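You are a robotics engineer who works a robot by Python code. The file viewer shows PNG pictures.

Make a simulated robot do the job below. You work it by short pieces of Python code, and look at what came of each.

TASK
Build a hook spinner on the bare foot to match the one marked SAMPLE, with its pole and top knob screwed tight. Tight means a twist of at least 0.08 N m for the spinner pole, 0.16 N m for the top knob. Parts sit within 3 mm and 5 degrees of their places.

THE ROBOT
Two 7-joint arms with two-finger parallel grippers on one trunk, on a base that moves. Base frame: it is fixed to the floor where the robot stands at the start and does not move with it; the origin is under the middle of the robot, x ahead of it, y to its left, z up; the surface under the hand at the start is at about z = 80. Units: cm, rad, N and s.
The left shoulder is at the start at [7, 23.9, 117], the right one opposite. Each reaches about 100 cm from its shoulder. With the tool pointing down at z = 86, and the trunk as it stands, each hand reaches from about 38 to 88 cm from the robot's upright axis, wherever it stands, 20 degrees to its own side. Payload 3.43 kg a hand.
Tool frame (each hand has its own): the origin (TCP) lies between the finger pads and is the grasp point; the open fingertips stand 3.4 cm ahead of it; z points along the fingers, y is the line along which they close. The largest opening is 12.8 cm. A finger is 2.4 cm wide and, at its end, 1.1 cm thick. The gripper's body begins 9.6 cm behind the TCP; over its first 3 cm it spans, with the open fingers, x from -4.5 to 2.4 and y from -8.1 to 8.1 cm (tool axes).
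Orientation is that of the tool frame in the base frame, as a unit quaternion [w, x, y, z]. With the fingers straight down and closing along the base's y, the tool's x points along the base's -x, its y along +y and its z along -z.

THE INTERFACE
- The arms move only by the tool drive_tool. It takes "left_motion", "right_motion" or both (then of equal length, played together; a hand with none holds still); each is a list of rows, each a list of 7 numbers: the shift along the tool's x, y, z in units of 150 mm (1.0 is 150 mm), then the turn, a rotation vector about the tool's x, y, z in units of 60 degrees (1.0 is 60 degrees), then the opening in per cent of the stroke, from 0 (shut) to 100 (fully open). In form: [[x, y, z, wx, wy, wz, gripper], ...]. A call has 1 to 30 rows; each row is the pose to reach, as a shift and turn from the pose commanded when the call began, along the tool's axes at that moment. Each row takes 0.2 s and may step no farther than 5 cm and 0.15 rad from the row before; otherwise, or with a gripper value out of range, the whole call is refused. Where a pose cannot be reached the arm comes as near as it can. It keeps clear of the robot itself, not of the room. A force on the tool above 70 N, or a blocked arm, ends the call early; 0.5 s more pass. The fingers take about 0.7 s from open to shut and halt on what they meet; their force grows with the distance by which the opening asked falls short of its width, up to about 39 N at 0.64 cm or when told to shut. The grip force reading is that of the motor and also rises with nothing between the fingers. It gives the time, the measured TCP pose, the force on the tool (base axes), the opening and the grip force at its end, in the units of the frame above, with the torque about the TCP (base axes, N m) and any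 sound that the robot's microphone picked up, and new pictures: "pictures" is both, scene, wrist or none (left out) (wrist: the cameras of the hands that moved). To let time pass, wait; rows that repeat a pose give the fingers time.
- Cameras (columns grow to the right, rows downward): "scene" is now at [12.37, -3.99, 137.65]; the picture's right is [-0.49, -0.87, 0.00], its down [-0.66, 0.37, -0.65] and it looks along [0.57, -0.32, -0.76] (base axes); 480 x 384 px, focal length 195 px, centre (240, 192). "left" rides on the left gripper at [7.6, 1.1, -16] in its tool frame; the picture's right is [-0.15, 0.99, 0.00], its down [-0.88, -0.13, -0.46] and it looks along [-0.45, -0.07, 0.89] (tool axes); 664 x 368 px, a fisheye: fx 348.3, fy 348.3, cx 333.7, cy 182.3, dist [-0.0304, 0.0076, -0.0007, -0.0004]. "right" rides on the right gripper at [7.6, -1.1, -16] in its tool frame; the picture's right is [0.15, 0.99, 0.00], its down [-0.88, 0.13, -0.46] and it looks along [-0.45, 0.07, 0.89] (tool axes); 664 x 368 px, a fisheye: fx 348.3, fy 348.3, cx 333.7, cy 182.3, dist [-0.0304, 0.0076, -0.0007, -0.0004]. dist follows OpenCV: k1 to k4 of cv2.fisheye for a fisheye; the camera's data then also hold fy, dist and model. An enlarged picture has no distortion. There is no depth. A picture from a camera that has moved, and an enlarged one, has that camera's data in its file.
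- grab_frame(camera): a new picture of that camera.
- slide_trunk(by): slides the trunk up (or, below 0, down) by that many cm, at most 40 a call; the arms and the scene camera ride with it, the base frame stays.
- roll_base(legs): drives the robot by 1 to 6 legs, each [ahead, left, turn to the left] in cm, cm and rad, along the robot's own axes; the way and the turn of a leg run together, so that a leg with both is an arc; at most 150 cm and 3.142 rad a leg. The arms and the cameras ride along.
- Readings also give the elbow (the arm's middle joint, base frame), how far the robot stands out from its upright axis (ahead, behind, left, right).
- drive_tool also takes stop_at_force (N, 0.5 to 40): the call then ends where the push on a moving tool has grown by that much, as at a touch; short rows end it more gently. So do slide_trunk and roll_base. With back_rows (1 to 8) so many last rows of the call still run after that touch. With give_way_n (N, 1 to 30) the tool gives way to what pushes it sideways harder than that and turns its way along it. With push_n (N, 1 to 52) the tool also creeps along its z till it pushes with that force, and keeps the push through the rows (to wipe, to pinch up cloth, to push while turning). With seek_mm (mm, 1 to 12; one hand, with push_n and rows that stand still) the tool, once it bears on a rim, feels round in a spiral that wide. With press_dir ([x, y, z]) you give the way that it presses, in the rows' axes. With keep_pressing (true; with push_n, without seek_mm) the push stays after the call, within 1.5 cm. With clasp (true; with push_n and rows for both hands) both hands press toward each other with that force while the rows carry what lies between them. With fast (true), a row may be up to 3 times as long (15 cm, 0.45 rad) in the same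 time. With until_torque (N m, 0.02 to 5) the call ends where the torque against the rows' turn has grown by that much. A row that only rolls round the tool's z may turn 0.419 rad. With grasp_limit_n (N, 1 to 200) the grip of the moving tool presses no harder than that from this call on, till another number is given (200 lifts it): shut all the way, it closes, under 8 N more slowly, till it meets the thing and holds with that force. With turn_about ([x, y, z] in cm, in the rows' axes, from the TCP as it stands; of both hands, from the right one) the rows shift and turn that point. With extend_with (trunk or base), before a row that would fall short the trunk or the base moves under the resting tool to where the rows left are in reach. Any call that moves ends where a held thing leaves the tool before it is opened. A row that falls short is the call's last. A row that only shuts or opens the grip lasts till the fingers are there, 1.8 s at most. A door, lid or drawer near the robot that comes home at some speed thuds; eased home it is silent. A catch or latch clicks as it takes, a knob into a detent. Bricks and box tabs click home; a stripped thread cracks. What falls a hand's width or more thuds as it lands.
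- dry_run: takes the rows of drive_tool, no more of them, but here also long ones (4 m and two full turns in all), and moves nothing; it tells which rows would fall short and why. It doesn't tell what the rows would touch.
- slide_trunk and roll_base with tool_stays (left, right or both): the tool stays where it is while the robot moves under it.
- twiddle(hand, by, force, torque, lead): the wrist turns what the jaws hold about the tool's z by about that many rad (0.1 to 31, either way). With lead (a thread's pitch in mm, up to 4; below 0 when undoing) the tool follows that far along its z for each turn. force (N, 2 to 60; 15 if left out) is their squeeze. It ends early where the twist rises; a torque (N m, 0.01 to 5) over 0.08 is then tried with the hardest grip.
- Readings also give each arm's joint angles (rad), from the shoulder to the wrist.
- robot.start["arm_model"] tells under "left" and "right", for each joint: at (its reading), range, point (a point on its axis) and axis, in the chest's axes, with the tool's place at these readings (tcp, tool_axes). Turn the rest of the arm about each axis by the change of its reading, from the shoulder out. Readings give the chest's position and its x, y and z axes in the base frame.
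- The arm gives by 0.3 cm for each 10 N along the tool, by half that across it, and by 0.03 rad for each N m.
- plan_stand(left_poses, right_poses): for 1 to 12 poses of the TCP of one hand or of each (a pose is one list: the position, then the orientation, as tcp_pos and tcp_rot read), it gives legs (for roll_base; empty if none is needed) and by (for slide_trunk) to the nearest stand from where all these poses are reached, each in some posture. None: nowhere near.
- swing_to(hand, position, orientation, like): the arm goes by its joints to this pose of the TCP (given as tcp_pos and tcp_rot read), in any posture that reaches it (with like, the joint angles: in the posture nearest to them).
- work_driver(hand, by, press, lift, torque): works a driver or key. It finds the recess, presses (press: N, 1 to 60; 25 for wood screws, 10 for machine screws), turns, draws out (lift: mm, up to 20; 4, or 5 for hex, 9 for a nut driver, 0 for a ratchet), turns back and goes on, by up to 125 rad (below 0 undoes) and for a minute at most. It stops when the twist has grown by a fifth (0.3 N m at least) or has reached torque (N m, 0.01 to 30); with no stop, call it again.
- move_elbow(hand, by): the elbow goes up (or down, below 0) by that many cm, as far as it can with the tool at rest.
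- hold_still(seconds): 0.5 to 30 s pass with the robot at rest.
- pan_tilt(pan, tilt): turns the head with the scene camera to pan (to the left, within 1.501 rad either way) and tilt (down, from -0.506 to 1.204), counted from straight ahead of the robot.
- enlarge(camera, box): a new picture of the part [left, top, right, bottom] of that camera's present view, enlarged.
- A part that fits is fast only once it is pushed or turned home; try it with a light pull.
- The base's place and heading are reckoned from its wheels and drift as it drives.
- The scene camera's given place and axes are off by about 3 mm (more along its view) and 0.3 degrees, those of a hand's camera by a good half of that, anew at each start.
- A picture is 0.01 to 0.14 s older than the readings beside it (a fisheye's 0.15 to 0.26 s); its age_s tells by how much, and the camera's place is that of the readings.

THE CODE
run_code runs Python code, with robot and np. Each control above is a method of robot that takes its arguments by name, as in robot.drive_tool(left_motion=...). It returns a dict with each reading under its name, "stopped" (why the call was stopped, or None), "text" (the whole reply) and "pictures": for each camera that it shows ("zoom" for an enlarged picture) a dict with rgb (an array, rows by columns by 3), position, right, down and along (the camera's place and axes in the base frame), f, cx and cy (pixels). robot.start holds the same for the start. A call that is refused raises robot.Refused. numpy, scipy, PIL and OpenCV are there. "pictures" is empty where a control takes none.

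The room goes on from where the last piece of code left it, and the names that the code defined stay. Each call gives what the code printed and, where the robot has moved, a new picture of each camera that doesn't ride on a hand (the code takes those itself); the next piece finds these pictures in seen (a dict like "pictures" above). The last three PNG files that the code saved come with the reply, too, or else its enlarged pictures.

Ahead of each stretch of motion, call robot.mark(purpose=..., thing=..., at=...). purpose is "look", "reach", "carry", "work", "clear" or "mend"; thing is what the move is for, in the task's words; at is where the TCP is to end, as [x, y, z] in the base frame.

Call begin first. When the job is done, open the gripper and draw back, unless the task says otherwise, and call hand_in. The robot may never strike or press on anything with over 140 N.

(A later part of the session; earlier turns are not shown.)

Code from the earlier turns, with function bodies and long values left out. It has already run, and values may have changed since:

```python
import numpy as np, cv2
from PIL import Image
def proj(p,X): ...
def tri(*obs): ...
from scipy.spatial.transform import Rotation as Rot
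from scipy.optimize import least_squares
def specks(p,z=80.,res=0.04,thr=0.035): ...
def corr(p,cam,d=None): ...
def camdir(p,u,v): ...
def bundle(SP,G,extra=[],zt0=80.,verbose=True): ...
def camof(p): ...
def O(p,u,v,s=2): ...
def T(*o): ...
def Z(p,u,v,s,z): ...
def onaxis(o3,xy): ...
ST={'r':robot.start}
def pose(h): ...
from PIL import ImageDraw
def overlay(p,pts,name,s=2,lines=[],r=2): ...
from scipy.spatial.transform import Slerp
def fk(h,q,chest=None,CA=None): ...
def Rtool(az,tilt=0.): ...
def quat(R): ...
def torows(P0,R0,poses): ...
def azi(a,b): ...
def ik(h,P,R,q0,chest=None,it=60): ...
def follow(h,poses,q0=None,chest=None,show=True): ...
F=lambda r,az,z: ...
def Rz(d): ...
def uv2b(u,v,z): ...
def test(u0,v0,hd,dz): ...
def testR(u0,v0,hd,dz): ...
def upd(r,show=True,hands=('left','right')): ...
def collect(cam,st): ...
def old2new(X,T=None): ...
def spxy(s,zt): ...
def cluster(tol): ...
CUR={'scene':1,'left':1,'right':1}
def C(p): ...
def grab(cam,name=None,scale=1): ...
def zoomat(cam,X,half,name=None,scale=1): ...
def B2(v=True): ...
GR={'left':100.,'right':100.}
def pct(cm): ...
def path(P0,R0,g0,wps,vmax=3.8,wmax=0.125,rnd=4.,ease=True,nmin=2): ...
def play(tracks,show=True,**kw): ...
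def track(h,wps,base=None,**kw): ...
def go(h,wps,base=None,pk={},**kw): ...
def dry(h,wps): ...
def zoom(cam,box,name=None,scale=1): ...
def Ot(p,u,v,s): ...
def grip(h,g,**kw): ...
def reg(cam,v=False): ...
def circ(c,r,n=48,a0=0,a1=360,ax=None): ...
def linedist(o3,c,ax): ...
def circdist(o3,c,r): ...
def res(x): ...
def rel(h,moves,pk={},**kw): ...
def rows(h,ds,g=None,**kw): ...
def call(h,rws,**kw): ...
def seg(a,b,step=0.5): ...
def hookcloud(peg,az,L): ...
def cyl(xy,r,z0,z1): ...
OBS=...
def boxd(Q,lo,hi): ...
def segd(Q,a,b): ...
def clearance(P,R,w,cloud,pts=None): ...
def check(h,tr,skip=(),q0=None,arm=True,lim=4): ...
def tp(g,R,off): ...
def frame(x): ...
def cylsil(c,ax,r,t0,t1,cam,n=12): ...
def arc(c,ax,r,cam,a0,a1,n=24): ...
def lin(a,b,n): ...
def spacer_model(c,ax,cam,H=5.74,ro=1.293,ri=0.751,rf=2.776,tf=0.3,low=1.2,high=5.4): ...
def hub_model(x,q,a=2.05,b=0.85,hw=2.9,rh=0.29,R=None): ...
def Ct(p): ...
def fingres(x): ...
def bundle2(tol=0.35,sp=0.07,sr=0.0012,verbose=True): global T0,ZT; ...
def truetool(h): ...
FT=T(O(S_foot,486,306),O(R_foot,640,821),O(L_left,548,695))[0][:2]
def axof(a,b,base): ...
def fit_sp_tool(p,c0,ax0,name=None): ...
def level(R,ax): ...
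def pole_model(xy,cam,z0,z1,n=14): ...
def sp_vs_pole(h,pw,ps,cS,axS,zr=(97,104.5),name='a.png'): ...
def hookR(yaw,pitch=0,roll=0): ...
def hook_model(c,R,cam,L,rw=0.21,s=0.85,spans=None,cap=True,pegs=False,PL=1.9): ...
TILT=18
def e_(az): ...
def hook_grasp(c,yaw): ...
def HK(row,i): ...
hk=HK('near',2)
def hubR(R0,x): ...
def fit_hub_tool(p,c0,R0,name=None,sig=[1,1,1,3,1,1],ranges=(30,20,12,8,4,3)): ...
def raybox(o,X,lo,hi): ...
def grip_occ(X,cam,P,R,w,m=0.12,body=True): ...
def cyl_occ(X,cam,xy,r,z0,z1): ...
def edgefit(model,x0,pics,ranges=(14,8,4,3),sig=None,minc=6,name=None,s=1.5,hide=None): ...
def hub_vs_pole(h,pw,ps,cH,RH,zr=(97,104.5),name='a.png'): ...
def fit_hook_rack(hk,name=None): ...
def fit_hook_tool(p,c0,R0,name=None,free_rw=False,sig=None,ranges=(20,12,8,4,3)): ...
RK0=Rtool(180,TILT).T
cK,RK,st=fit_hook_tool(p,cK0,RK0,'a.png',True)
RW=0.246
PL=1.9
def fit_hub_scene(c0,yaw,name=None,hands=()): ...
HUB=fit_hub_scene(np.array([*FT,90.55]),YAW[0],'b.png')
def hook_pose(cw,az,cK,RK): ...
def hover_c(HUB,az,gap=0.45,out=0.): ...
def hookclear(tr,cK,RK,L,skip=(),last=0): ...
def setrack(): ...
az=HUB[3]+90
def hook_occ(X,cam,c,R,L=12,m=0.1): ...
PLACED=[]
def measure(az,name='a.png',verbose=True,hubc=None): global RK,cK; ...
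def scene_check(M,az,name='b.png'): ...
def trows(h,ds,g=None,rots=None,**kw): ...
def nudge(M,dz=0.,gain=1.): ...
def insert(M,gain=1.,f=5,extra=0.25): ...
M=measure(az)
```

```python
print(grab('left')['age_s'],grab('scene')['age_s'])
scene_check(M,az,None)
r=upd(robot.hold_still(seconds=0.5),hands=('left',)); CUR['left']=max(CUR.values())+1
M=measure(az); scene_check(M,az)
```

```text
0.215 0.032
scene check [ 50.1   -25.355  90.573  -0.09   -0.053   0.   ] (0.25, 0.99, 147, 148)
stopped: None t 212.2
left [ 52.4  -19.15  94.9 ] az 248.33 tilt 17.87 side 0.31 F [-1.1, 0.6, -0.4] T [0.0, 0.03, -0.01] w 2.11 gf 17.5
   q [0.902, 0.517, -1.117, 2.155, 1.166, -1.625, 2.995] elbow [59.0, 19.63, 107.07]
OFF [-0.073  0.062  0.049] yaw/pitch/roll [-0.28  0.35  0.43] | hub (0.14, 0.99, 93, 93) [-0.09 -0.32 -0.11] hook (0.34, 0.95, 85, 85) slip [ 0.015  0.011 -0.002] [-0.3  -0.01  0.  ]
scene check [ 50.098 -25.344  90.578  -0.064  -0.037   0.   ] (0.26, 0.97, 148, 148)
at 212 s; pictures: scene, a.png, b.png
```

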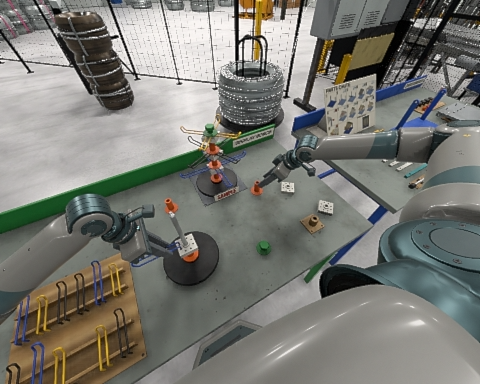

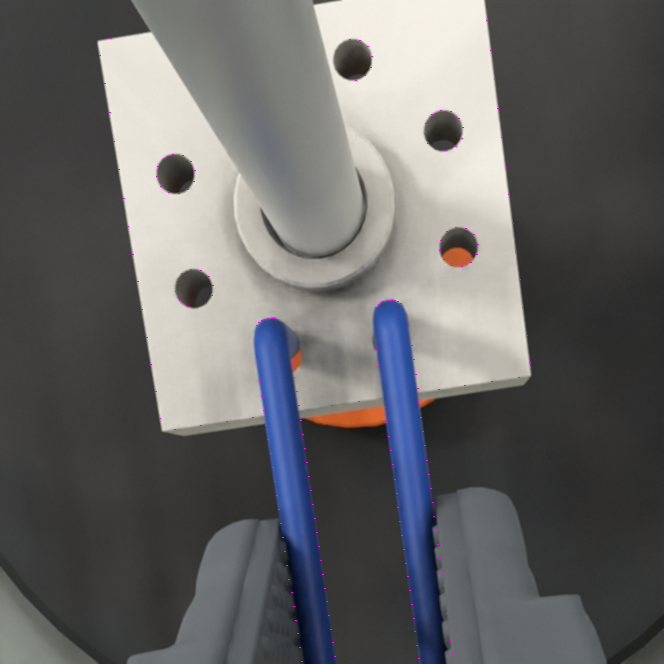

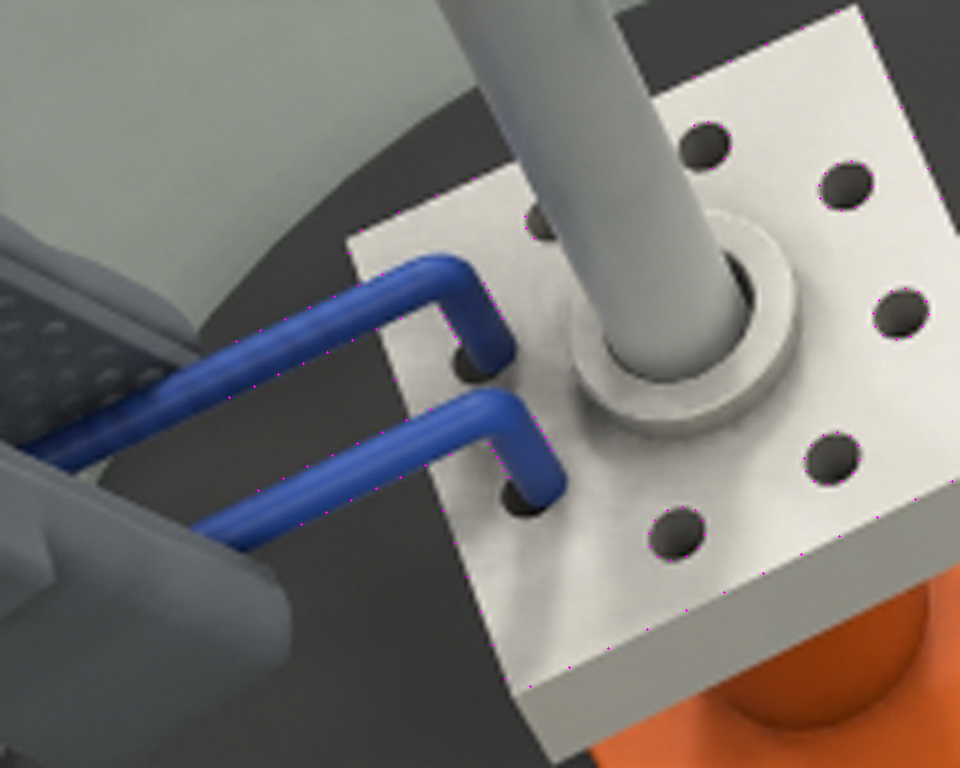

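```python
def measure2(az,L,name='a.png',use_scene=True,hubc=None,verbose=True,sp=2.):
    Pt,Rt=truetool('left'); hubc=HUB[:3] if hubc is None else hubc
    pw=zoomat('left',hubc+3.2*e_(az)+[0,0,1],5.8); qw=Ct(pw); w=ST['r']['left_grip_width']
    ch=Rt.T@(hubc-Pt); Rh0=Rt.T@Rz(az); pics=[(pw['rgb'],qw)]
    if use_scene:
        for cc,hf in((hubc+1.5*e_(az)+[0,0,1],4.2),(hubc+(L-0.5)*e_(az)+[0,0,2],4.2)):
            ps=zoomat('scene',cc,hf); q=C(ps); q['position']=Rt.T@(q['position']-Pt)
            for k in('right','down','along'): q[k]=Rt.T@q[k]
            pics.append((ps['rgb'],q))
    def parts(x): return ch+x[:3],hubR(Rh0,x[3:6]),cK+RK@x[6:9],hubR(RK,x[9:12])
    def model(x,q):
        hc,hR,c,R=parts(x); d=0 if q is qw else x[12:15]
        if q is qw: K=hook_model(c,R,q['position'],L,RW,spans=[(0.4,L-0.4,44)])
        else: K=hook_model(c+d,R,q['position'],L,RW,spans=[(0.6,L-0.4,44)],cap=False,pegs=True,PL=1.75)
        return hub_model(hc+d,q,R=hR)+K
    def hide(x,q,X):
        hc,hR,c,R=parts(x); d=0 if q is qw else x[12:15]; X=X-d; cam=q['position']-d
        Xw=hubc+(X-hc)@Rt.T; cw=hubc+Rt@(cam-hc)
        hid=cyl_occ(Xw,cw,FT,0.88,hubc[2],109)|grip_occ(X,cam,np.zeros(3),np.eye(3),w+0.1,m=0.1 if q is qw else 0.25)
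        hh=cyl_occ(Xw,cw,FT,1.35,hubc[2],hubc[2]+0.65)|hook_occ(X,cam,c,R,L)
        for a in PLACED: hh|=hook_occ(Xw,cw,hubc+2.05*e_(a)+[0,0,0.25],Rz(a))
        hid[:152]|=hh[:152]
        hid[152:]|=((X[152:]-hc)@hR[:,2]<0.05)
        if q is not qw:
            hid|=raybox(cam,X,[3,-2.5,-20],[10.8,3.5,-14.8])|raybox(cam,X,[-4,-4,-24],[4,4,-13])|raybox(cam,X,[-6.5,-6.5,-31],[6.5,6.5,-18])
        return hid
    sig=[.3,.3,.3,5,1,1,.15,.1,.1,1,sp,.2,.15,.15,.15]
    x,st=edgefit(model,np.zeros(15),pics,ranges=(24,14,8,4,3),sig=sig,hide=hide,name=name,s=1.0)
    hc,hR,c,R=parts(x); tip=c-R[:,2]*PL; off=hR.T@(tip-hc)-[2.05,0,0]; ang=Rot.from_matrix(hR.T@R).as_euler('zyx',degrees=True)
    if verbose: print('OFF',off,'rel y/p/r',np.round(ang,2),'| hub d',x[:3],np.round(x[3:6],2),'| hook slip',x[6:9],np.round(x[9:12],2),'| scene',x[12:],st)
    return dict(off=off,ang=ang,RHb=hR,Rt=Rt,Pt=Pt,c=c,R=R,hub=hc,st=st,x=x)
M=measure2(az,11.8); M1=measure2(az,11.8,name=None,use_scene=False)
```

```text
OFF [-0.159  0.055  0.154] rel y/p/r [-0.15  1.33  0.43] | hub d [ 0.137 -0.039  0.003] [-0.11  0.07 -0.17] | hook slip [-0.037  0.011  0.112] [-0.19  1.36 -0.06] | scene [-0.085  0.009  0.038] (0.25, 0.95, 385, 387)
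OFF [-0.073  0.058  0.047] rel y/p/r [-0.1   0.08  0.39] | hub d [ 0.141 -0.04  -0.007] [-0.1  -0.26 -0.07] | hook slip [-0.004  0.009  0.028] [-0.13 -0.22 -0.  ] | scene [0. 0. 0.] (0.26, 0.98, 194, 194)
at 212 s; pictures: a.png
```

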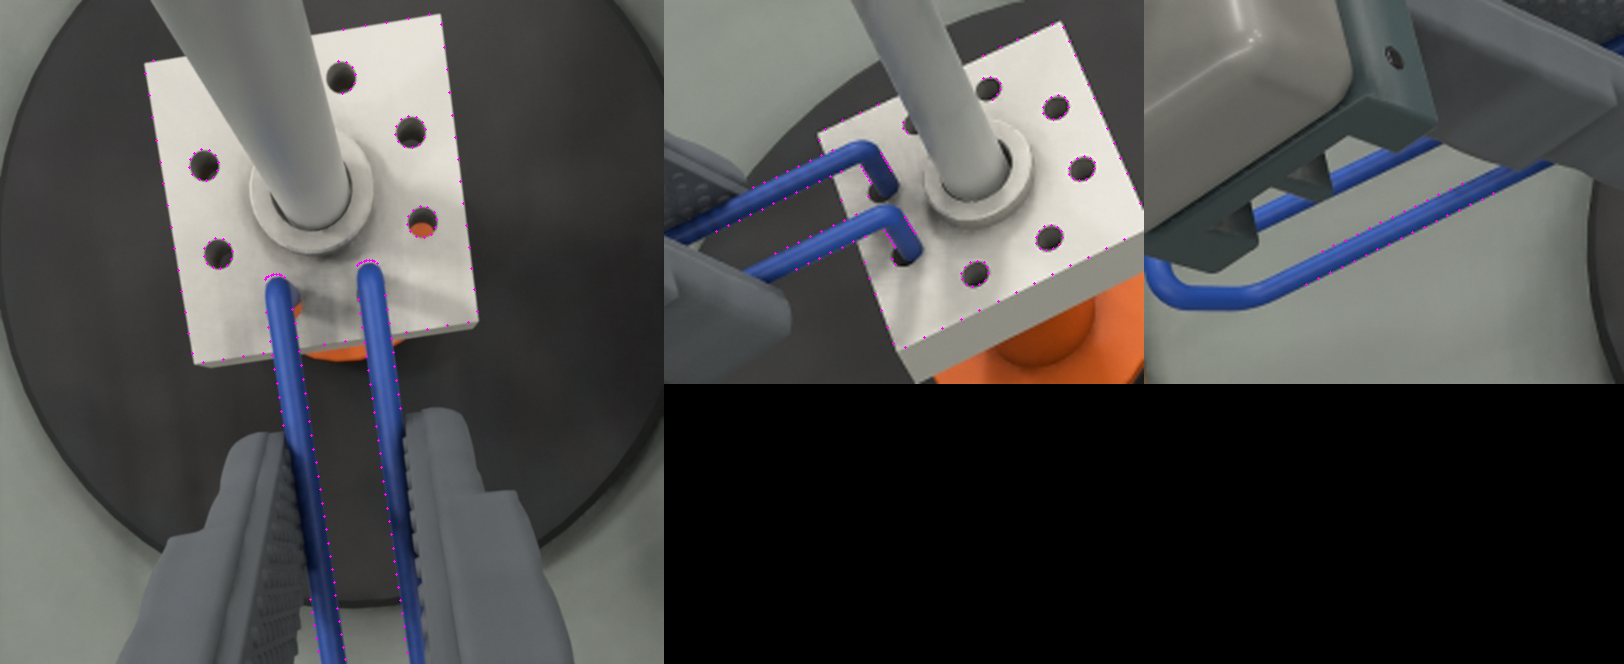

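```python
DCAP=0.3; PL=2.05
def hook_model(c,R,cam,L,rw=0.246,s=0.85,spans=None,cap=True,pegs=False,PL=1.9):
    ex,ey,ez=R.T; out=[]
    for sg in(1,-1):
        b=c+sg*s*ey
        for t0,t1,n in (spans or [(0.6,L-0.6,14)]): out+=cylsil(b,ex,rw,t0,t1,cam,n)
        if cap:
            b2=b-DCAP*ez; v=cam-b2; v/=np.linalg.norm(v); m=-ex; m=m-v*(m@v); m/=np.linalg.norm(m); w=np.cross(v,m); t=np.radians(np.linspace(-40,40,9))
            out.append(b2+rw*(np.cos(t)[:,None]*m+np.sin(t)[:,None]*w))
        if pegs: out+=cylsil(b,-ez,rw,0.6,PL-0.3,cam,10)
    return out
for DCAP in (0,0.2,0.4,0.6):
    print(DCAP,end=' '); M=measure2(az,11.8,name=None)
Pt,Rt=truetool('left')
p=zoomat('scene',HUB[:3]+2*e_(az)+[0,0,1],2.2,'a.png',2); p=zoomat('left',HUB[:3]+2*e_(az)+[0,0,1.5],1.8,'b.png',1.3)
```

```text
0 OFF [-0.168  0.057  0.005] rel y/p/r [-0.18  1.38  0.42] | hub d [ 0.136 -0.039  0.008] [-0.1   0.05 -0.18] | hook slip [-0.042  0.012  0.109] [-0.22  1.39 -0.07] | scene [-0.087  0.005  0.04 ] (0.24, 0.95, 399, 402)
0.2 OFF [-0.161  0.055  0.001] rel y/p/r [-0.17  1.34  0.45] | hub d [ 0.136 -0.038 -0.001] [-0.11  0.11 -0.22] | hook slip [-0.031  0.011  0.112] [-0.22  1.4  -0.08] | scene [-0.091 -0.01   0.069] (0.23, 0.98, 402, 402)
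0.4 OFF [-0.168  0.056  0.005] rel y/p/r [-0.17  1.32  0.41] | hub d [ 0.137 -0.039  0.005] [-0.11  0.11 -0.17] | hook slip [-0.042  0.011  0.11 ] [-0.21  1.38 -0.08] | scene [-0.086  0.008  0.038] (0.22, 0.99, 402, 402)
0.6 OFF [-0.176  0.057  0.006] rel y/p/r [-0.12  1.26  0.36] | hub d [ 0.138 -0.042  0.015] [-0.11  0.07 -0.12] | hook slip [-0.058  0.009  0.103] [-0.16  1.28 -0.08] | scene [-0.08   0.027  0.001] (0.27, 1.0, 402, 402)
at 212 s; pictures: a.png, b.png
```

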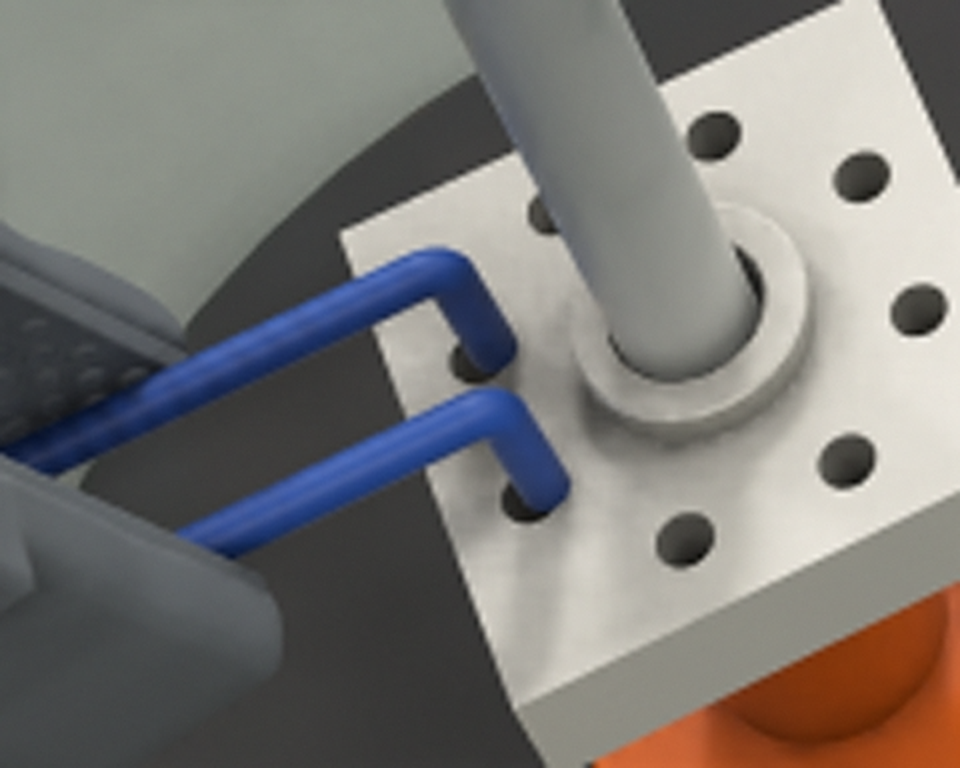

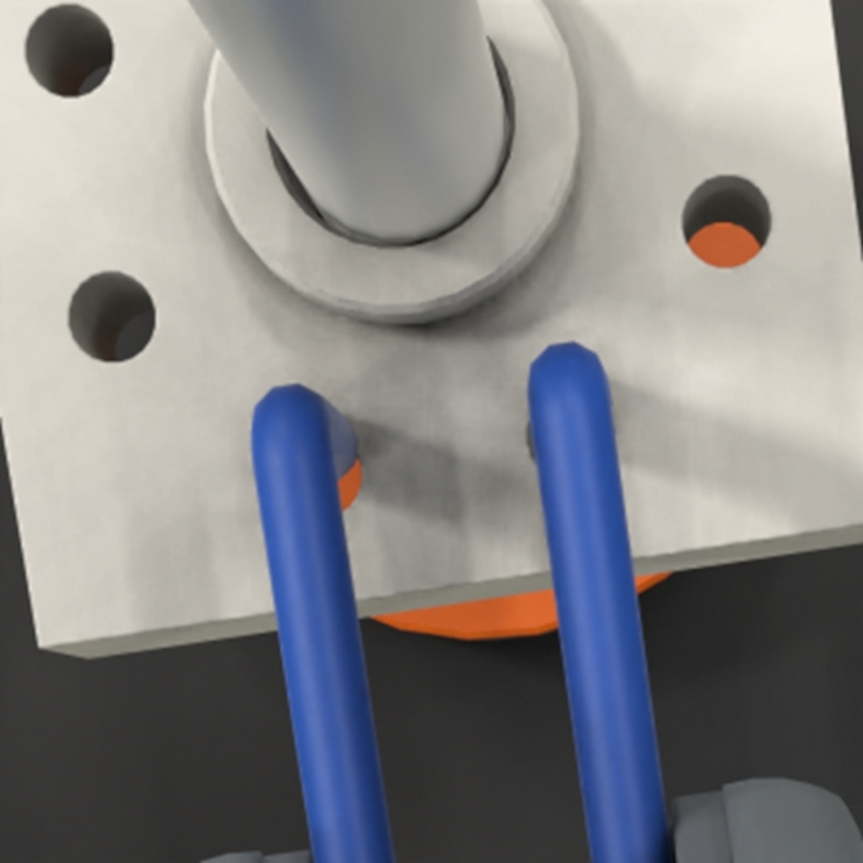

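```python
DCAP=0.4; cK,RK=M['c'],M['R']; M=measure2(az,11.8,name=None); cK,RK=M['c'],M['R']
def align(M,gap,hold=2,rot=True,bias=(0,0),**kw):
    tip=M['c']-M['R'][:,2]*PL; Rr=M['RHb']@M['R'].T if rot else np.eye(3)
    t=M['hub']+M['RHb']@[2.05+bias[0],bias[1],gap]-Rr@tip; rv=Rot.from_matrix(Rr).as_rotvec()
    upv=M['RHb'][:,2]*max(0,gap-M['off'][2])
    return trows('left',[upv+0.5*(t-upv)]+[t]*(1+hold),rots=[rv*0.5]+[rv]*(1+hold),**kw)
r=align(M,0.15,grasp_limit_n=200)
M=measure2(az,11.8,sp=0.5)
```

```text
OFF [-0.168  0.056  0.013] rel y/p/r [-0.18  1.38  0.34] | hub d [ 0.137 -0.04   0.002] [-0.11  0.08 -0.17] | hook slip [0.017 0.004 0.019] [-0.06  0.13 -0.07] | scene [-0.088  0.005  0.047] (0.23, 0.99, 402, 402)
stopped: None t 213.1
left [ 52.48 -19.13  95.17] az 248.41 tilt 16.46 side -0.49 F [0.2, -0.8, -1.0] T [0.01, 0.02, 0.03] w 2.12 gf 37.6
   q [0.916, 0.506, -1.127, 2.162, 1.155, -1.649, 3.012] elbow [59.3, 19.22, 107.23]
  > left joints allow a turn about the tool's z of: [6.283, -0.175]
OFF [-0.068  0.015  0.113] rel y/p/r [-0.17 -0.28 -0.32] | hub d [-0.013  0.063 -0.08 ] [-0.14  0.13 -0.18] | hook slip [ 0.002  0.001 -0.048] [ 0.02 -0.21 -0.07] | scene [ 0.073 -0.088  0.102] (0.26, 0.99, 394, 394)
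at 213 s; pictures: scene, a.png
```

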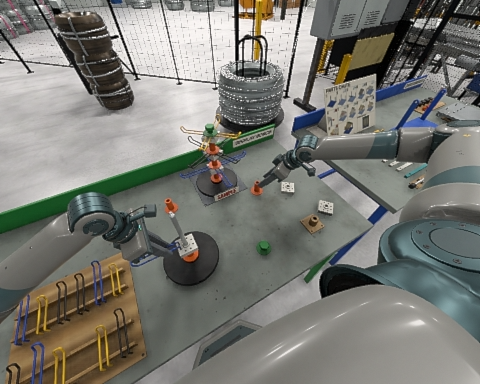

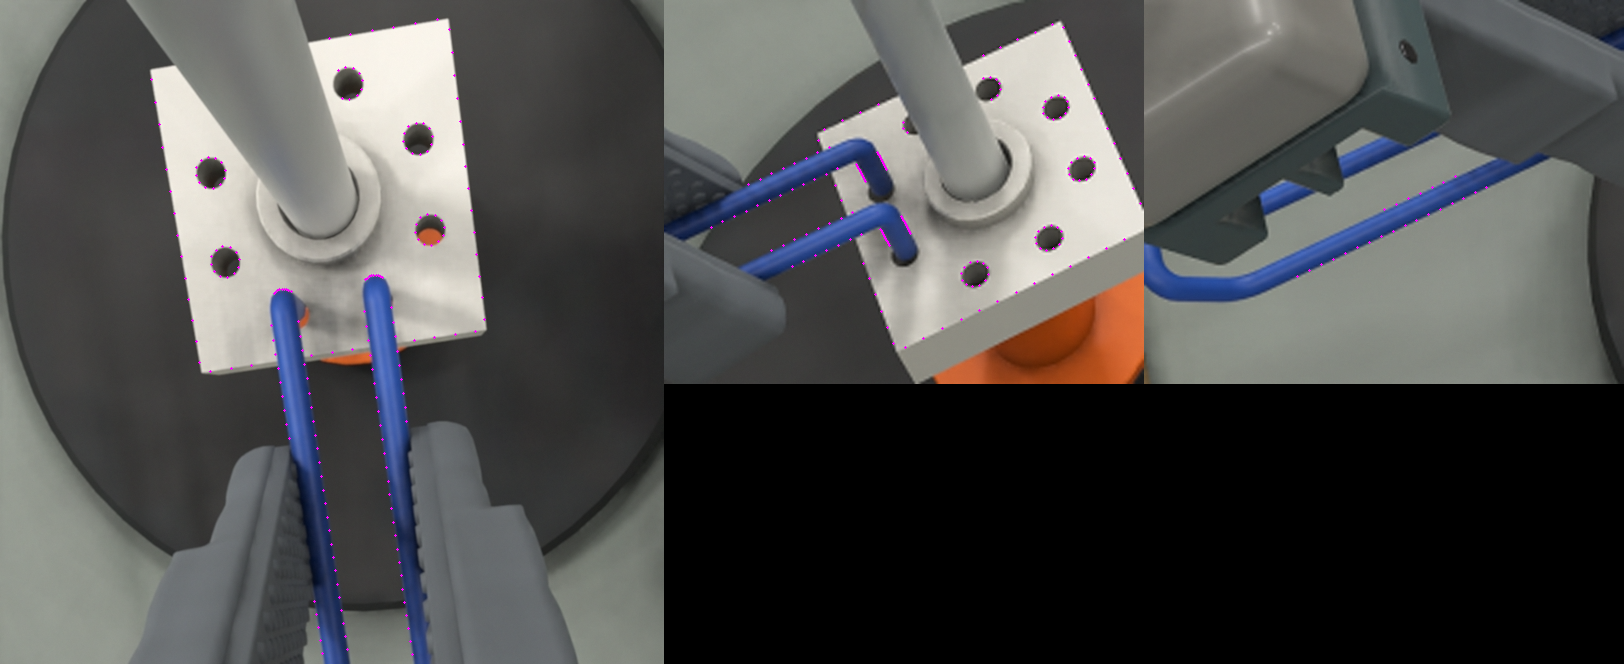

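```python
cK,RK=M['c'],M['R']
r=insert(M,f=4,extra=0.15); M=measure2(az,11.8,sp=0.5)
```

```text
stopped: stopped in row 12 (left hand): the force on the tool changed by as much as was asked; the commanded pose now lies on the row's line, as far along as the tool got t 216.4
left [ 52.39 -19.12  93.21] az 248.38 tilt 16.58 side -0.27 F [0.5, -0.4, 0.7] T [-0.05, 0.02, 0.03] w 2.12 gf 36.8
   q [0.885, 0.511, -1.143, 2.145, 1.121, -1.623, 2.988] elbow [58.62, 19.52, 106.5]
  > left joints allow a turn about the tool's z of: [6.283, -0.175]
  > stopped in row 12 (left hand): the force on the tool changed by as much as was asked; the commanded pose now lies on the row's line, as far along as the tool got
OFF [ 0.003  0.028 -1.797] rel y/p/r [-0.18 -1.01 -0.09] | hub d [0.055 0.019 0.031] [-0.02  0.74 -0.37] | hook slip [-0.    -0.004  0.039] [ 0.05 -0.22 -0.03] | scene [-0.021 -0.039  0.025] (0.22, 0.99, 334, 334)
at 216 s; pictures: scene, a.png
```

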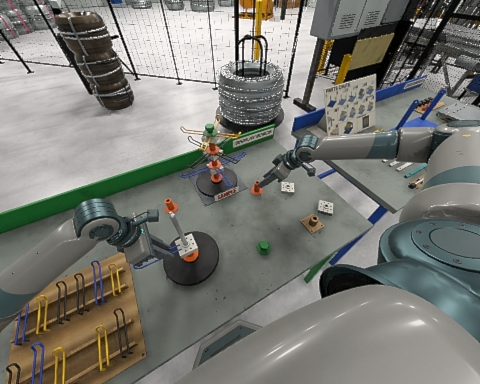

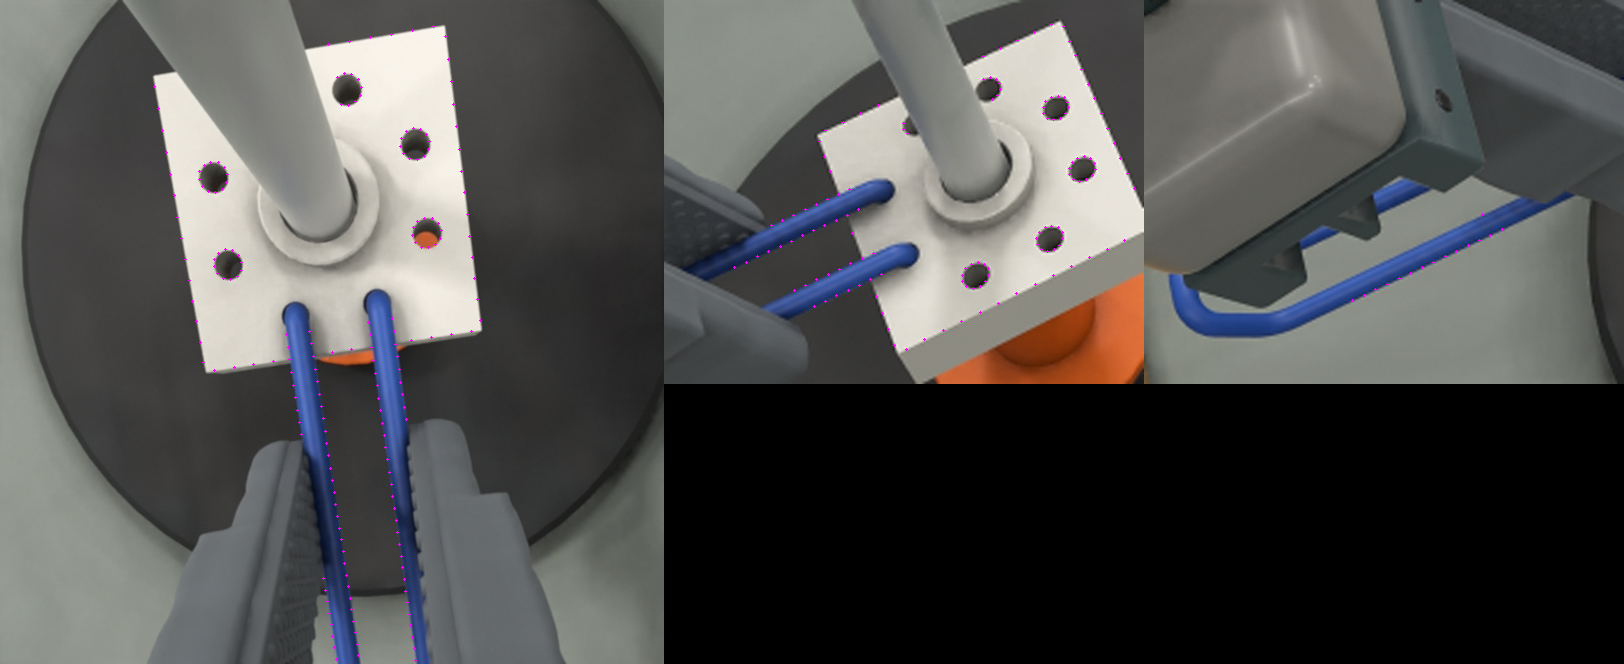

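```python
def basepose(h):
    P1,R1=pose(h); P2,R2=truetool(h); return (P1+P2)/2, Slerp([0,1],Rot.from_matrix([R1,R2]))(0.5).as_matrix()
HOOKS=[]
def placed(az,L):
    PLACED.append(az); HOOKS.append(hookcloud(HUB[:3]+2.05*e_(az)+[0,0,0.25],az,L)); OBS['hooks']=np.vstack(HOOKS)
def polar(r,a,z,yaw,tilt=TILT): return (F(r,a,z),Rtool(yaw+180,tilt))
def plan_back(hk,mids=(),up1=4.5,show=True):
    Pk,Rk=hook_grasp(hk['c'],hk['yaw']); P0,R0=basepose('left')
    wp=[(P0+[0,0,up1],R0,28)]+[(P,R,28) for P,R in mids]+[(Pk+[0,0,6.5],Rk,27),(Pk,Rk,26)]
    tr=track('left',wp,base=(P0,R0),rnd=3.5)
    P,R,g=tr[2][-1]; tr[2].insert(len(tr[2])-1,((tr[2][-2][0]+2*P)/3,R,g))
    check('left',tr,lim=4); t=dry('left',[(w[0],w[1]) for w in thin(tr[2])]); print(t)
    return tr,t.startswith('every')
def thin(L,n=28):
    return L if len(L)<=n else [L[i] for i in np.linspace(0,len(L)-1,n).round().astype(int)]
def release():
    P=pose('left')[0]; robot.mark(purpose='clear',thing=hk['col']+' hook',at=[*map(float,P+[0,0,4.5])]); grip('left',28)
def pick(tr,hk,name='a.png'):
    global cK,RK
    robot.mark(purpose='reach',thing=hk['col']+' hook',at=[*map(float,tr[2][-1][0])])
    r=play({'left':tr})
    if r['stopped']: return False
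    Pt,Rt=basepose('left'); print('at',Pt-tr[2][-1][0])
    r=grip('left',0); hk['gone']=True; setrack()
    p=zoomat('left',hk['c']+2.5*e_(hk['yaw']),4.5)
    Pt,Rt=basepose('left'); c0=Rt.T@(hk['c']-Pt); c0[1]=0
    cK,RK,st=fit_hook_tool(p,c0,RK0,name,sig=[.5,.3,.1,2,.4,.2,.003]); return st[1]>0.7 and 2.0<r['left_grip_width']<2.25
release(); placed(az,12)
hk=HK('near',4)
tr,ok=plan_back(hk,[polar(17,80,99,35)])
```

```text
stopped: None t 217.2
left [ 52.49 -19.03  93.17] az 248.38 tilt 16.58 side -0.27 F [-0.3, -0.7, 0.6] T [0.0, -0.01, 0.04] w 3.6 gf 0.1
   q [0.883, 0.511, -1.143, 2.145, 1.119, -1.623, 2.986] elbow [58.51, 19.76, 106.25]
  > left joints allow a turn about the tool's z of: [6.283, -0.175]
left 19 rows; ik err 0.000 q [ 0.59  1.28 -1.09  2.12  1.33 -1.53  0.8 ] {'pole': (2.9, 'cam', 0), 'stack': (2.5, 'finger', 0), 'rack': (0.6, 'finger', 16), 'hooks': (0.7, 'finger', 0)}
every row is in reach
at 217 s; pictures: scene
```

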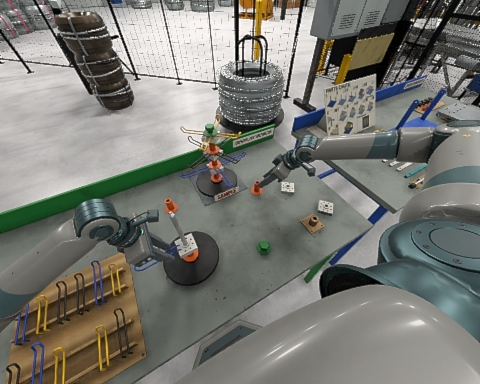

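```python
def plan_back(hk,mids=(),up1=4.5):
    Pk,Rk=hook_grasp(hk['c'],hk['yaw']); P0,R0=basepose('left')
    wp=[(P0+[0,0,up1],R0,28)]+[(P,R,28) for P,R in mids]+[(Pk+[0,0,7],Rk,28),(Pk+[0,0,2.8],Rk,28)]
    tr=track('left',wp,base=(P0,R0),rnd=3.5)
    tr[2].extend([(Pk+[0,0,z],Rk,28) for z in (1.9,1.1,0.4,0)])
    check('left',tr,lim=4); t=dry('left',[(w[0],w[1]) for w in thin(tr[2])]); print(t)
    return tr,t.startswith('every')
tr,ok=plan_back(hk,[polar(17,80,99,35)])
print([np.round(P-tr[2][-1][0],1) for P,R,g in tr[2][-9:]])
if ok: print(pick(tr,hk))
CUR['scene']=max(CUR.values())+1; S9=zoomat('scene',HUB[:3]+4*e_(az),8,'b.png',2)
```

```text
left 21 rows; ik err 0.000 q [ 0.59  1.28 -1.09  2.12  1.33 -1.53  0.8 ] {'pole': (2.9, 'cam', 0), 'stack': (2.5, 'finger', 0), 'rack': (0.7, 'finger', 18), 'hooks': (0.7, 'finger', 0)}
every row is in reach
[array([-0.2, -6.6,  8.4]), array([-0.1, -2.8,  7.6]), array([-0. , -0.1,  5.8]), array([0. , 0. , 3.7]), array([0. , 0. , 2.8]), array([0. , 0. , 1.9]), array([0. , 0. , 1.1]), array([0. , 0. , 0.4]), array([0., 0., 0.])]
stopped: None t 221.9
left [53.85 21.18 85.68] az 159.17 tilt 17.97 side 0.33 F [0.1, -0.2, 0.7] T [0.0, 0.0, 0.02] w 3.6 gf 0.1
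   q [0.593, 1.286, -1.1, 2.138, 1.328, -1.52, 0.82] elbow [46.63, 48.18, 118.19]
  > left joints allow a turn about the tool's z of: [3.84, -2.094]
at [-0.064  0.173  0.117]
stopped: None t 223.1
left [53.87 21.13 85.71] az 159.10 tilt 17.82 side 0.22 F [-0.1, 0.8, 2.0] T [-0.05, -0.04, -0.01] w 2.09 gf 39.5
   q [0.595, 1.286, -1.1, 2.138, 1.328, -1.522, 0.822] elbow [46.86, 47.72, 118.38]
  > left joints allow a turn about the tool's z of: [3.84, -2.094]
hook in tool [ 3.612  0.011  3.74  -0.413  0.031 -0.011  0.246] (0.26, 0.93, 113, 113)
True
at 223 s; pictures: scene, a.png, b.png
```

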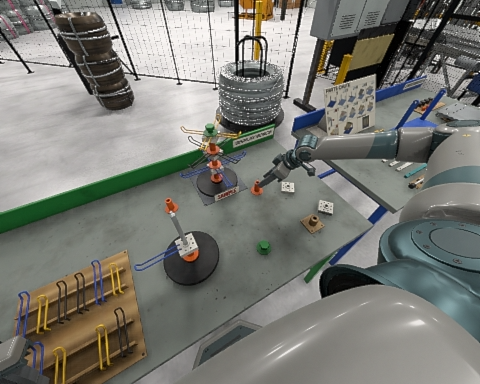

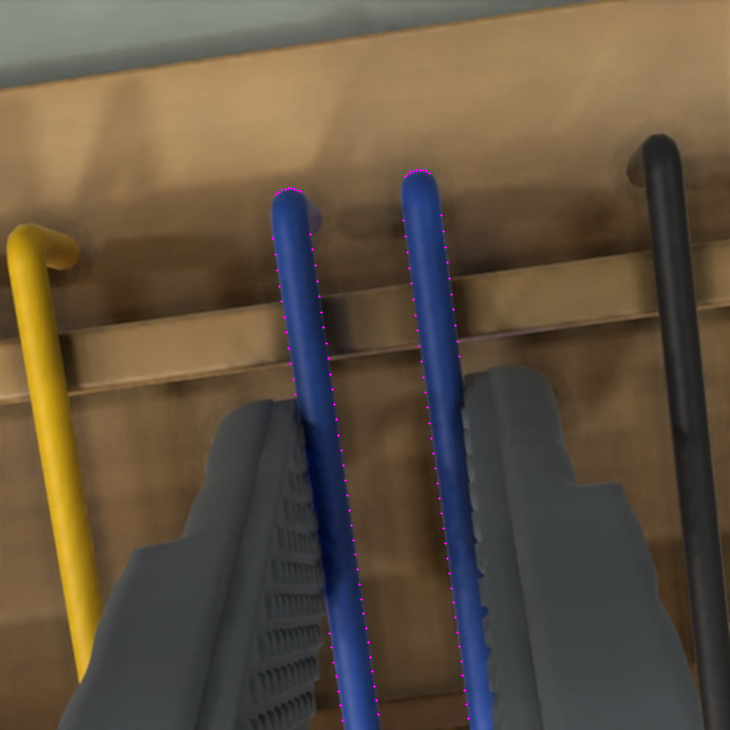

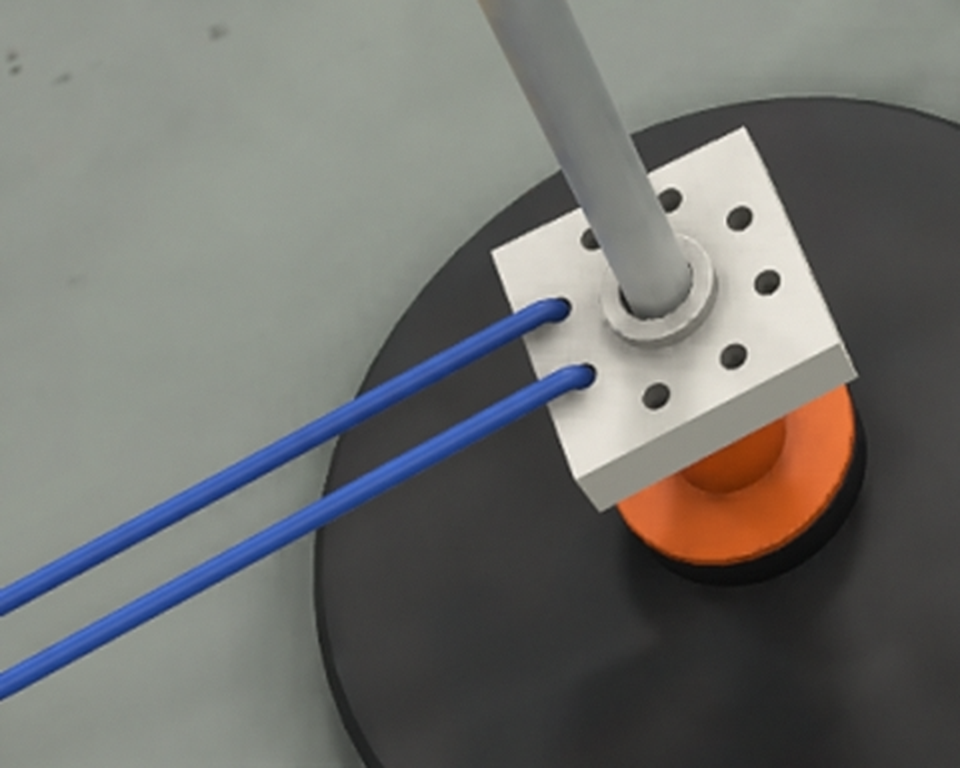

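```python
def fit_hub_scene6(c0,yaw,name=None,hands=()):
    p=zoomat('scene',c0,5); q=C(p)
    def hide(x,q,X):
        hid=cyl_occ(X,q['position'],FT,0.85,c0[2],109)|cyl_occ(X,q['position'],FT,1.35,c0[2],c0[2]+0.65)
        for a in PLACED: hid|=hook_occ(X,q['position'],c0+2.05*e_(a)+[0,0,0.25],Rz(a))
        for h in hands: hid|=grip_occ(X,q['position'],*pose(h),ST['r'][h+'_grip_width'],m=0.3)
        return hid
    x,st=edgefit(lambda x,q:hub_model(x,q,R=hubR(Rz(yaw),x[3:])),[*c0,0,0,0],[(p['rgb'],q)],ranges=(14,8,4,3),sig=[.06,.06,.04,10,3,3],name=name,s=1.5,hide=hide)
    R=hubR(Rz(yaw),x[3:]); print('hub',x[:3],'yaw %.2f'%(yaw+x[3]),'lean toward az %.0f by %.2f'%(azi(0*R[:,2],R[:,2]),np.degrees(np.arccos(R[2,2]))),st); return np.r_[x[:3],yaw+x[3]],R
HUB,HUBR=fit_hub_scene6(HUB[:3],HUB[3],'b.png')
def plan_carry(az,L,mids,gap=0.45,lift=6.5):
    Pt,Rt=basepose('left')
    wp=[(Pt+[0,0,lift],Rt,0)]+[(*hook_pose(c,a,cK,RK),0) for c,a in mids]+[(*hook_pose(hover_c(HUB,az,gap+2.2,0.8),az,cK,RK),0),(*hook_pose(hover_c(HUB,az,gap+0.5),az,cK,RK),0)]
    tr=track('left',wp,base=(Pt,Rt),rnd=3.5)
    Pe,Re=hook_pose(hover_c(HUB,az,gap),az,cK,RK); tr[2].extend([(Pe+[0,0,0.2],Re,0),(Pe,Re,0),(Pe,Re,0)])
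    check('left',(0,0,[(P,R,17) for P,R,g in tr[2]]+[(Pe-[0,0,2.3],Re,28)]),lim=5); hookclear(tr,cK,RK,L,last=5)
    t=dry('left',[(w[0],w[1]) for w in thin(tr[2])]+[(Pe-[0,0,2.3],Re)]); print(t)
    return tr,t.startswith('every')
az=HUB[3]-90; zt=HUB[2]
tr,ok=plan_carry(az,12,[(F(16,62,zt+8.5),-21),(F(7.5,0,zt+7),-35),(F(6,-62,zt+6.5),-78)])
```

```text
hub [ 50.138 -25.29   90.605] yaw -21.24 lean toward az 63 by 2.69 (0.19, 0.88, 104, 104)
left 33 rows; ik err 0.000 q [ 1.21 -0.08 -1.56  1.6   1.25 -1.94  0.11] {'pole': (0.4, 'fore', 32), 'stack': (1.9, 'finger', 32), 'rack': (1.6, 'finger', 0)}
hook clear {'pole': (2.1, 26), 'stack': (2.7, 26), 'rack': (2.8, 0)}
every row is in reach
at 223 s; pictures: scene, b.png
```

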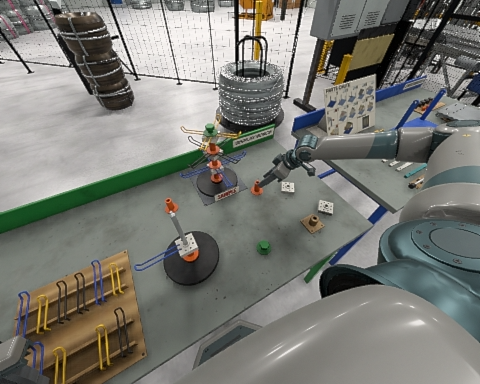

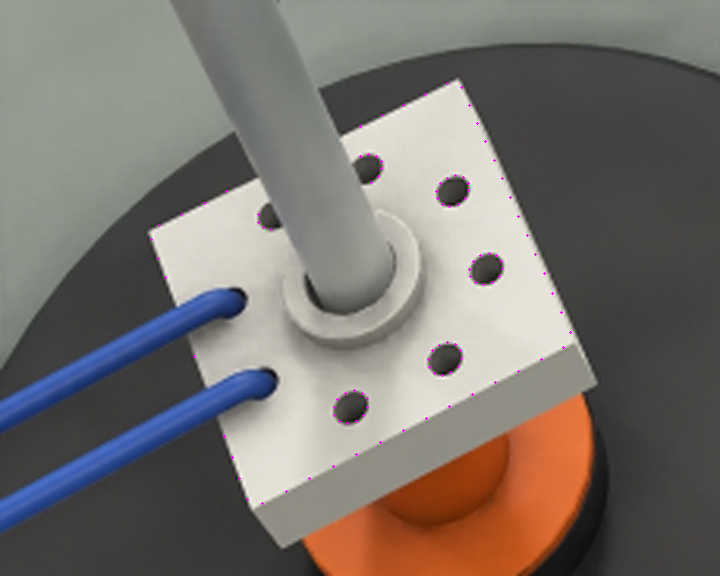

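```python
def with_elbow(h,q,dz):
    P,R,pts=fk(h,q); z=pts[3][2]+dz
    f=lambda x:(lambda a:np.r_[(a[0]-P)/10,Rot.from_matrix(a[1]@R.T).as_rotvec()*3,(a[2][3][2]-z)/30,0.002*(x-q)])(fk(h,x))
    return least_squares(f,q).x
q0=np.array(ST['r']['left_joint angles']); Pe,Re=tr[2][-1][:2]
for dz in (8,14,18):
    q=with_elbow('left',q0,dz); print(dz,np.round(q,2),fk('left',q)[2][3])
    qq=check('left',(0,0,[(P,R,17) for P,R,g in tr[2]]+[(Pe-[0,0,2.3],Re,28)]),q0=q,lim=9); pts=fk('left',qq)[2]; print('   elbow',pts[3],'fore',segd(OBS['pole'],pts[3],pts[5]).min()-6)
Image.new('RGB',(8,8)).save('a.png')
```

```text
8 [ 1.45  1.27 -2.13  2.14  1.41 -1.23  0.88] [ 51.343  45.918 126.298]
left 33 rows; ik err 0.000 q [ 1.54 -0.14 -1.93  1.6   1.58 -1.53  0.17] {'sample': (7.0, 'body', 22), 'pole': (1.9, 'cam', 32), 'stack': (1.9, 'finger', 32), 'rack': (1.6, 'finger', 0), 'hooks': (5.0, 'finger', 10)}
   elbow [ 58.871  -9.658 127.361] fore 4.889203471427155
14 [ 1.84  1.12 -2.66  2.14  1.48 -0.98  0.92] [ 55.328  41.998 132.298]
left 33 rows; ik err 0.000 q [ 1.68 -0.2  -2.09  1.6   1.74 -1.34  0.16] {'sample': (7.0, 'body', 22), 'pole': (1.9, 'cam', 32), 'stack': (1.9, 'finger', 32), 'rack': (1.6, 'finger', 0), 'hooks': (5.0, 'finger', 10)}
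   elbow [ 57.367 -11.751 132.742] fore 6.475960907392645
18 [ 1.96  0.97 -2.9   2.14  1.54 -0.78  0.93] [ 58.231  37.517 136.298]
left 33 rows; ik err 0.000 q [ 1.68 -0.2  -2.09  1.6   1.74 -1.34  0.16] {'sample': (7.0, 'body', 22), 'pole': (1.9, 'cam', 32), 'stack': (1.9, 'finger', 32), 'rack': (1.6, 'finger', 0), 'hooks': (5.0, 'finger', 10)}
   elbow [ 57.37  -11.749 132.736] fore 6.474242124693989
at 223 s; pictures: a.png
```

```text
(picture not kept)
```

```python
Pe,Re=hook_pose(hover_c(HUB,az,-1.8),az,cK,RK)
robot.mark(purpose='carry',thing='blue hook',at=[*map(float,Pe)])
r=rel('left',[([0,0,5.5],0)],pk=dict(vmax=2.5))
r=upd(robot.move_elbow(hand='left',by=10),hands=('left',)); CUR['left']=max(CUR.values())+1
def plan_carry(az,L,mids,gap=0.45,lift=6.5):
    Pt,Rt=basepose('left')
    wp=([(Pt+[0,0,lift],Rt,0)] if lift else [])+[(*hook_pose(c,a,cK,RK),0) for c,a in mids]+[(*hook_pose(hover_c(HUB,az,gap+2.2,0.8),az,cK,RK),0),(*hook_pose(hover_c(HUB,az,gap+0.5),az,cK,RK),0)]
    tr=track('left',wp,base=(Pt,Rt),rnd=3.5,vmax=4.3,wmax=0.138)
    Pe,Re=hook_pose(hover_c(HUB,az,gap),az,cK,RK); tr[2].extend([(Pe+[0,0,0.2],Re,0),(Pe,Re,0),(Pe,Re,0)])
    q=check('left',(0,0,[(P,R,17) for P,R,g in tr[2]]+[(Pe-[0,0,2.3],Re,28)]),lim=5); hookclear(tr,cK,RK,L,last=5)
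    pts=fk('left',q)[2]; fc=segd(OBS['pole'],pts[3],pts[5]).min()-6; print('elbow',pts[3],'fore %.1f'%fc)
    t=dry('left',[(w[0],w[1]) for w in thin(tr[2])]+[(Pe-[0,0,2.3],Re)]); print(t)
    return tr,t.startswith('every') and fc>2.5
tr,ok=plan_carry(az,12,[(F(16,62,zt+8.5),-21),(F(7.5,0,zt+7),-35),(F(6,-62,zt+6.5),-78)],gap=0.55,lift=0)
if ok:
    r=play({'left':tr}); CUR['scene']=max(CUR.values())+1
    M=measure2(az,11.8,sp=0.3)
```

```text
stopped: None t 224.5
left [53.84 21.04 91.17] az 159.17 tilt 17.97 side 0.33 F [0.2, -0.4, -0.4] T [-0.01, -0.01, 0.0] w 2.09 gf 39.1
   q [0.658, 1.335, -1.044, 2.218, 1.428, -1.604, 0.85] elbow [46.49, 48.45, 120.53]
  > left joints allow a turn about the tool's z of: [3.84, -2.094]
stopped: None t 227.3
left [53.88 21.05 91.15] az 159.17 tilt 17.97 side 0.33 F [-0.3, -0.3, 0.0] T [0.02, -0.02, 0.0] w 2.09 gf 38.9
   q [1.799, 1.285, -2.388, 2.213, 1.51, -1.25, 0.885] elbow [51.18, 46.0, 130.78]
left 29 rows; ik err 0.000 q [ 1.63 -0.18 -2.04  1.6   1.68 -1.4   0.17] {'pole': (2.0, 'cam', 28), 'stack': (1.9, 'finger', 28), 'rack': (4.5, 'finger', 1)}
hook clear {'pole': (2.1, 22), 'stack': (2.9, 22)}
elbow [ 58.126 -11.057 131.093] fore 6.1
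every row is in reach
stopped: None t 233.9
left [ 47.5  -31.45  95.71] az 69.05 tilt 17.71 side 0.03 F [1.0, 0.7, 0.0] T [0.01, 0.0, 0.0] w 2.09 gf 38.7
   q [1.613, -0.131, -1.925, 1.663, 1.642, -1.51, 0.208] elbow [59.36, -9.48, 130.24]
  > left joints allow a turn about the tool's z of: [3.142, -2.793]
OFF [ 0.124 -0.145  0.569] rel y/p/r [0.36 2.95 0.28] | hub d [ 0.215 -0.077 -0.082] [-0.15 -3.16 -0.31] | hook slip [-0.072 -0.004  0.015] [0.23 0.05 0.02] | scene [-0.187  0.04   0.043] (0.28, 0.97, 333, 359)
at 234 s; pictures: scene, a.png
```

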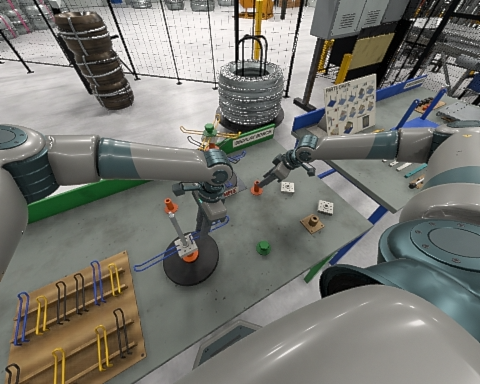

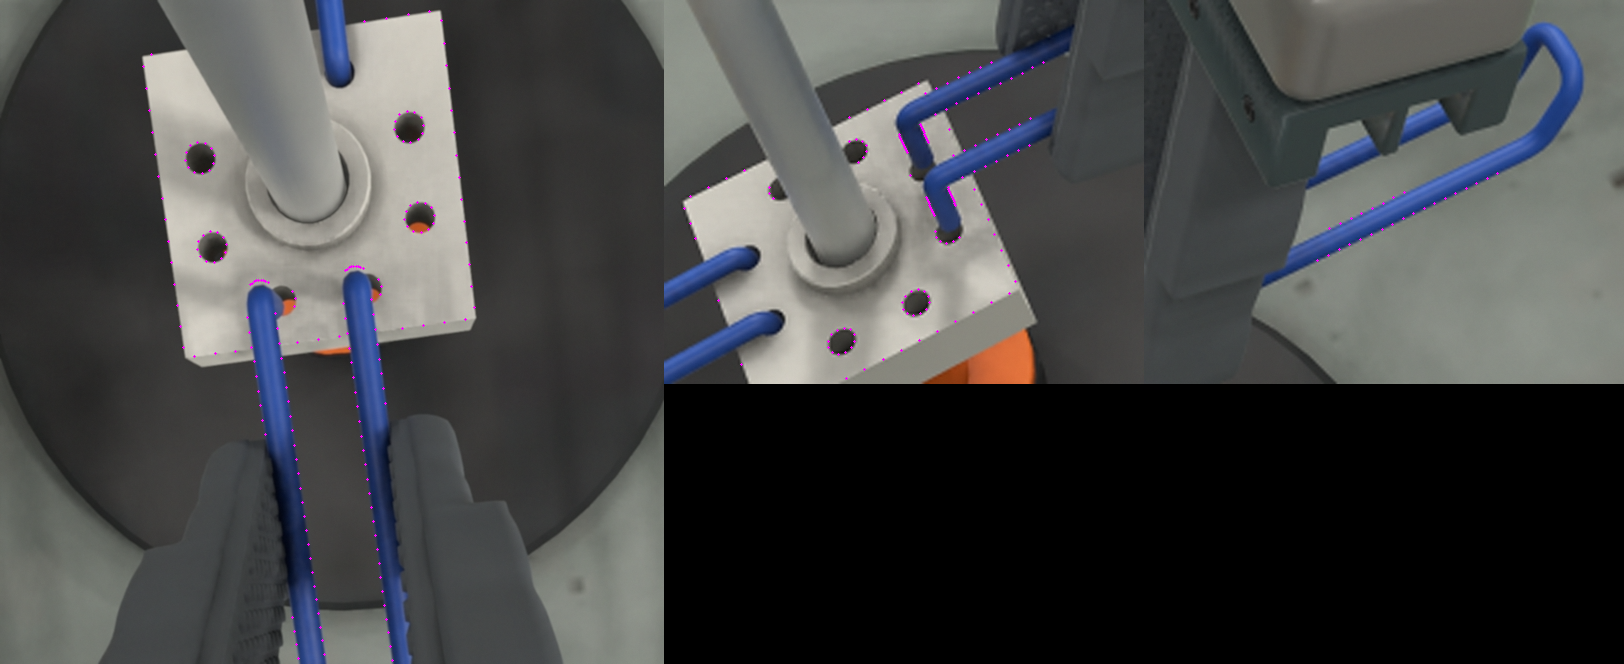

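```python
def show_fit(M,az,name='a.png',half=2.3):
    Pt,Rt=M['Pt'],M['Rt']; cc=HUB[:3]+2.2*e_(az)+[0,0,1.3]; out=[]
    for cam in('left','scene'):
        p=zoomat(cam,cc,half)
        if cam=='left': q=Ct(p); d=0; s=1.15
        else:
            q=C(p); q['position']=Rt.T@(q['position']-Pt); d=M['x'][12:15]; s=2
            for k in('right','down','along'): q[k]=Rt.T@q[k]
        I=Image.fromarray(p['rgb']); I=I.resize((int(I.width*s),int(I.height*s)),Image.LANCZOS); D=ImageDraw.Draw(I)
        X=np.vstack(hub_model(M['hub']+d,q,R=M['RHb'])+hook_model(M['c']+d,M['R'],q['position'],8,RW,spans=[(0.4,3,10)],cap=cam=='left',pegs=cam!='left',PL=PL))
        for u,v in (proj(q,X)+.5)*s-.5: D.ellipse([u-1,v-1,u+1,v+1],fill=(255,0,255))
        out.append(I)
    W=Image.new('RGB',(sum(i.width for i in out),max(i.height for i in out))); W.paste(out[0],(0,0)); W.paste(out[1],(out[0].width,0)); W.save(name)
show_fit(M,az); M1=measure2(az,11.8,name=None,use_scene=False,sp=0.3)
```

```text
OFF [ 0.207 -0.145  0.633] rel y/p/r [0.47 2.37 0.29] | hub d [ 0.213 -0.077 -0.065] [-0.19 -2.66 -0.35] | hook slip [ 0.007 -0.003  0.047] [ 0.29 -0.03 -0.02] | scene [0. 0. 0.] (0.27, 0.98, 184, 186)
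at 234 s; pictures: a.png
```

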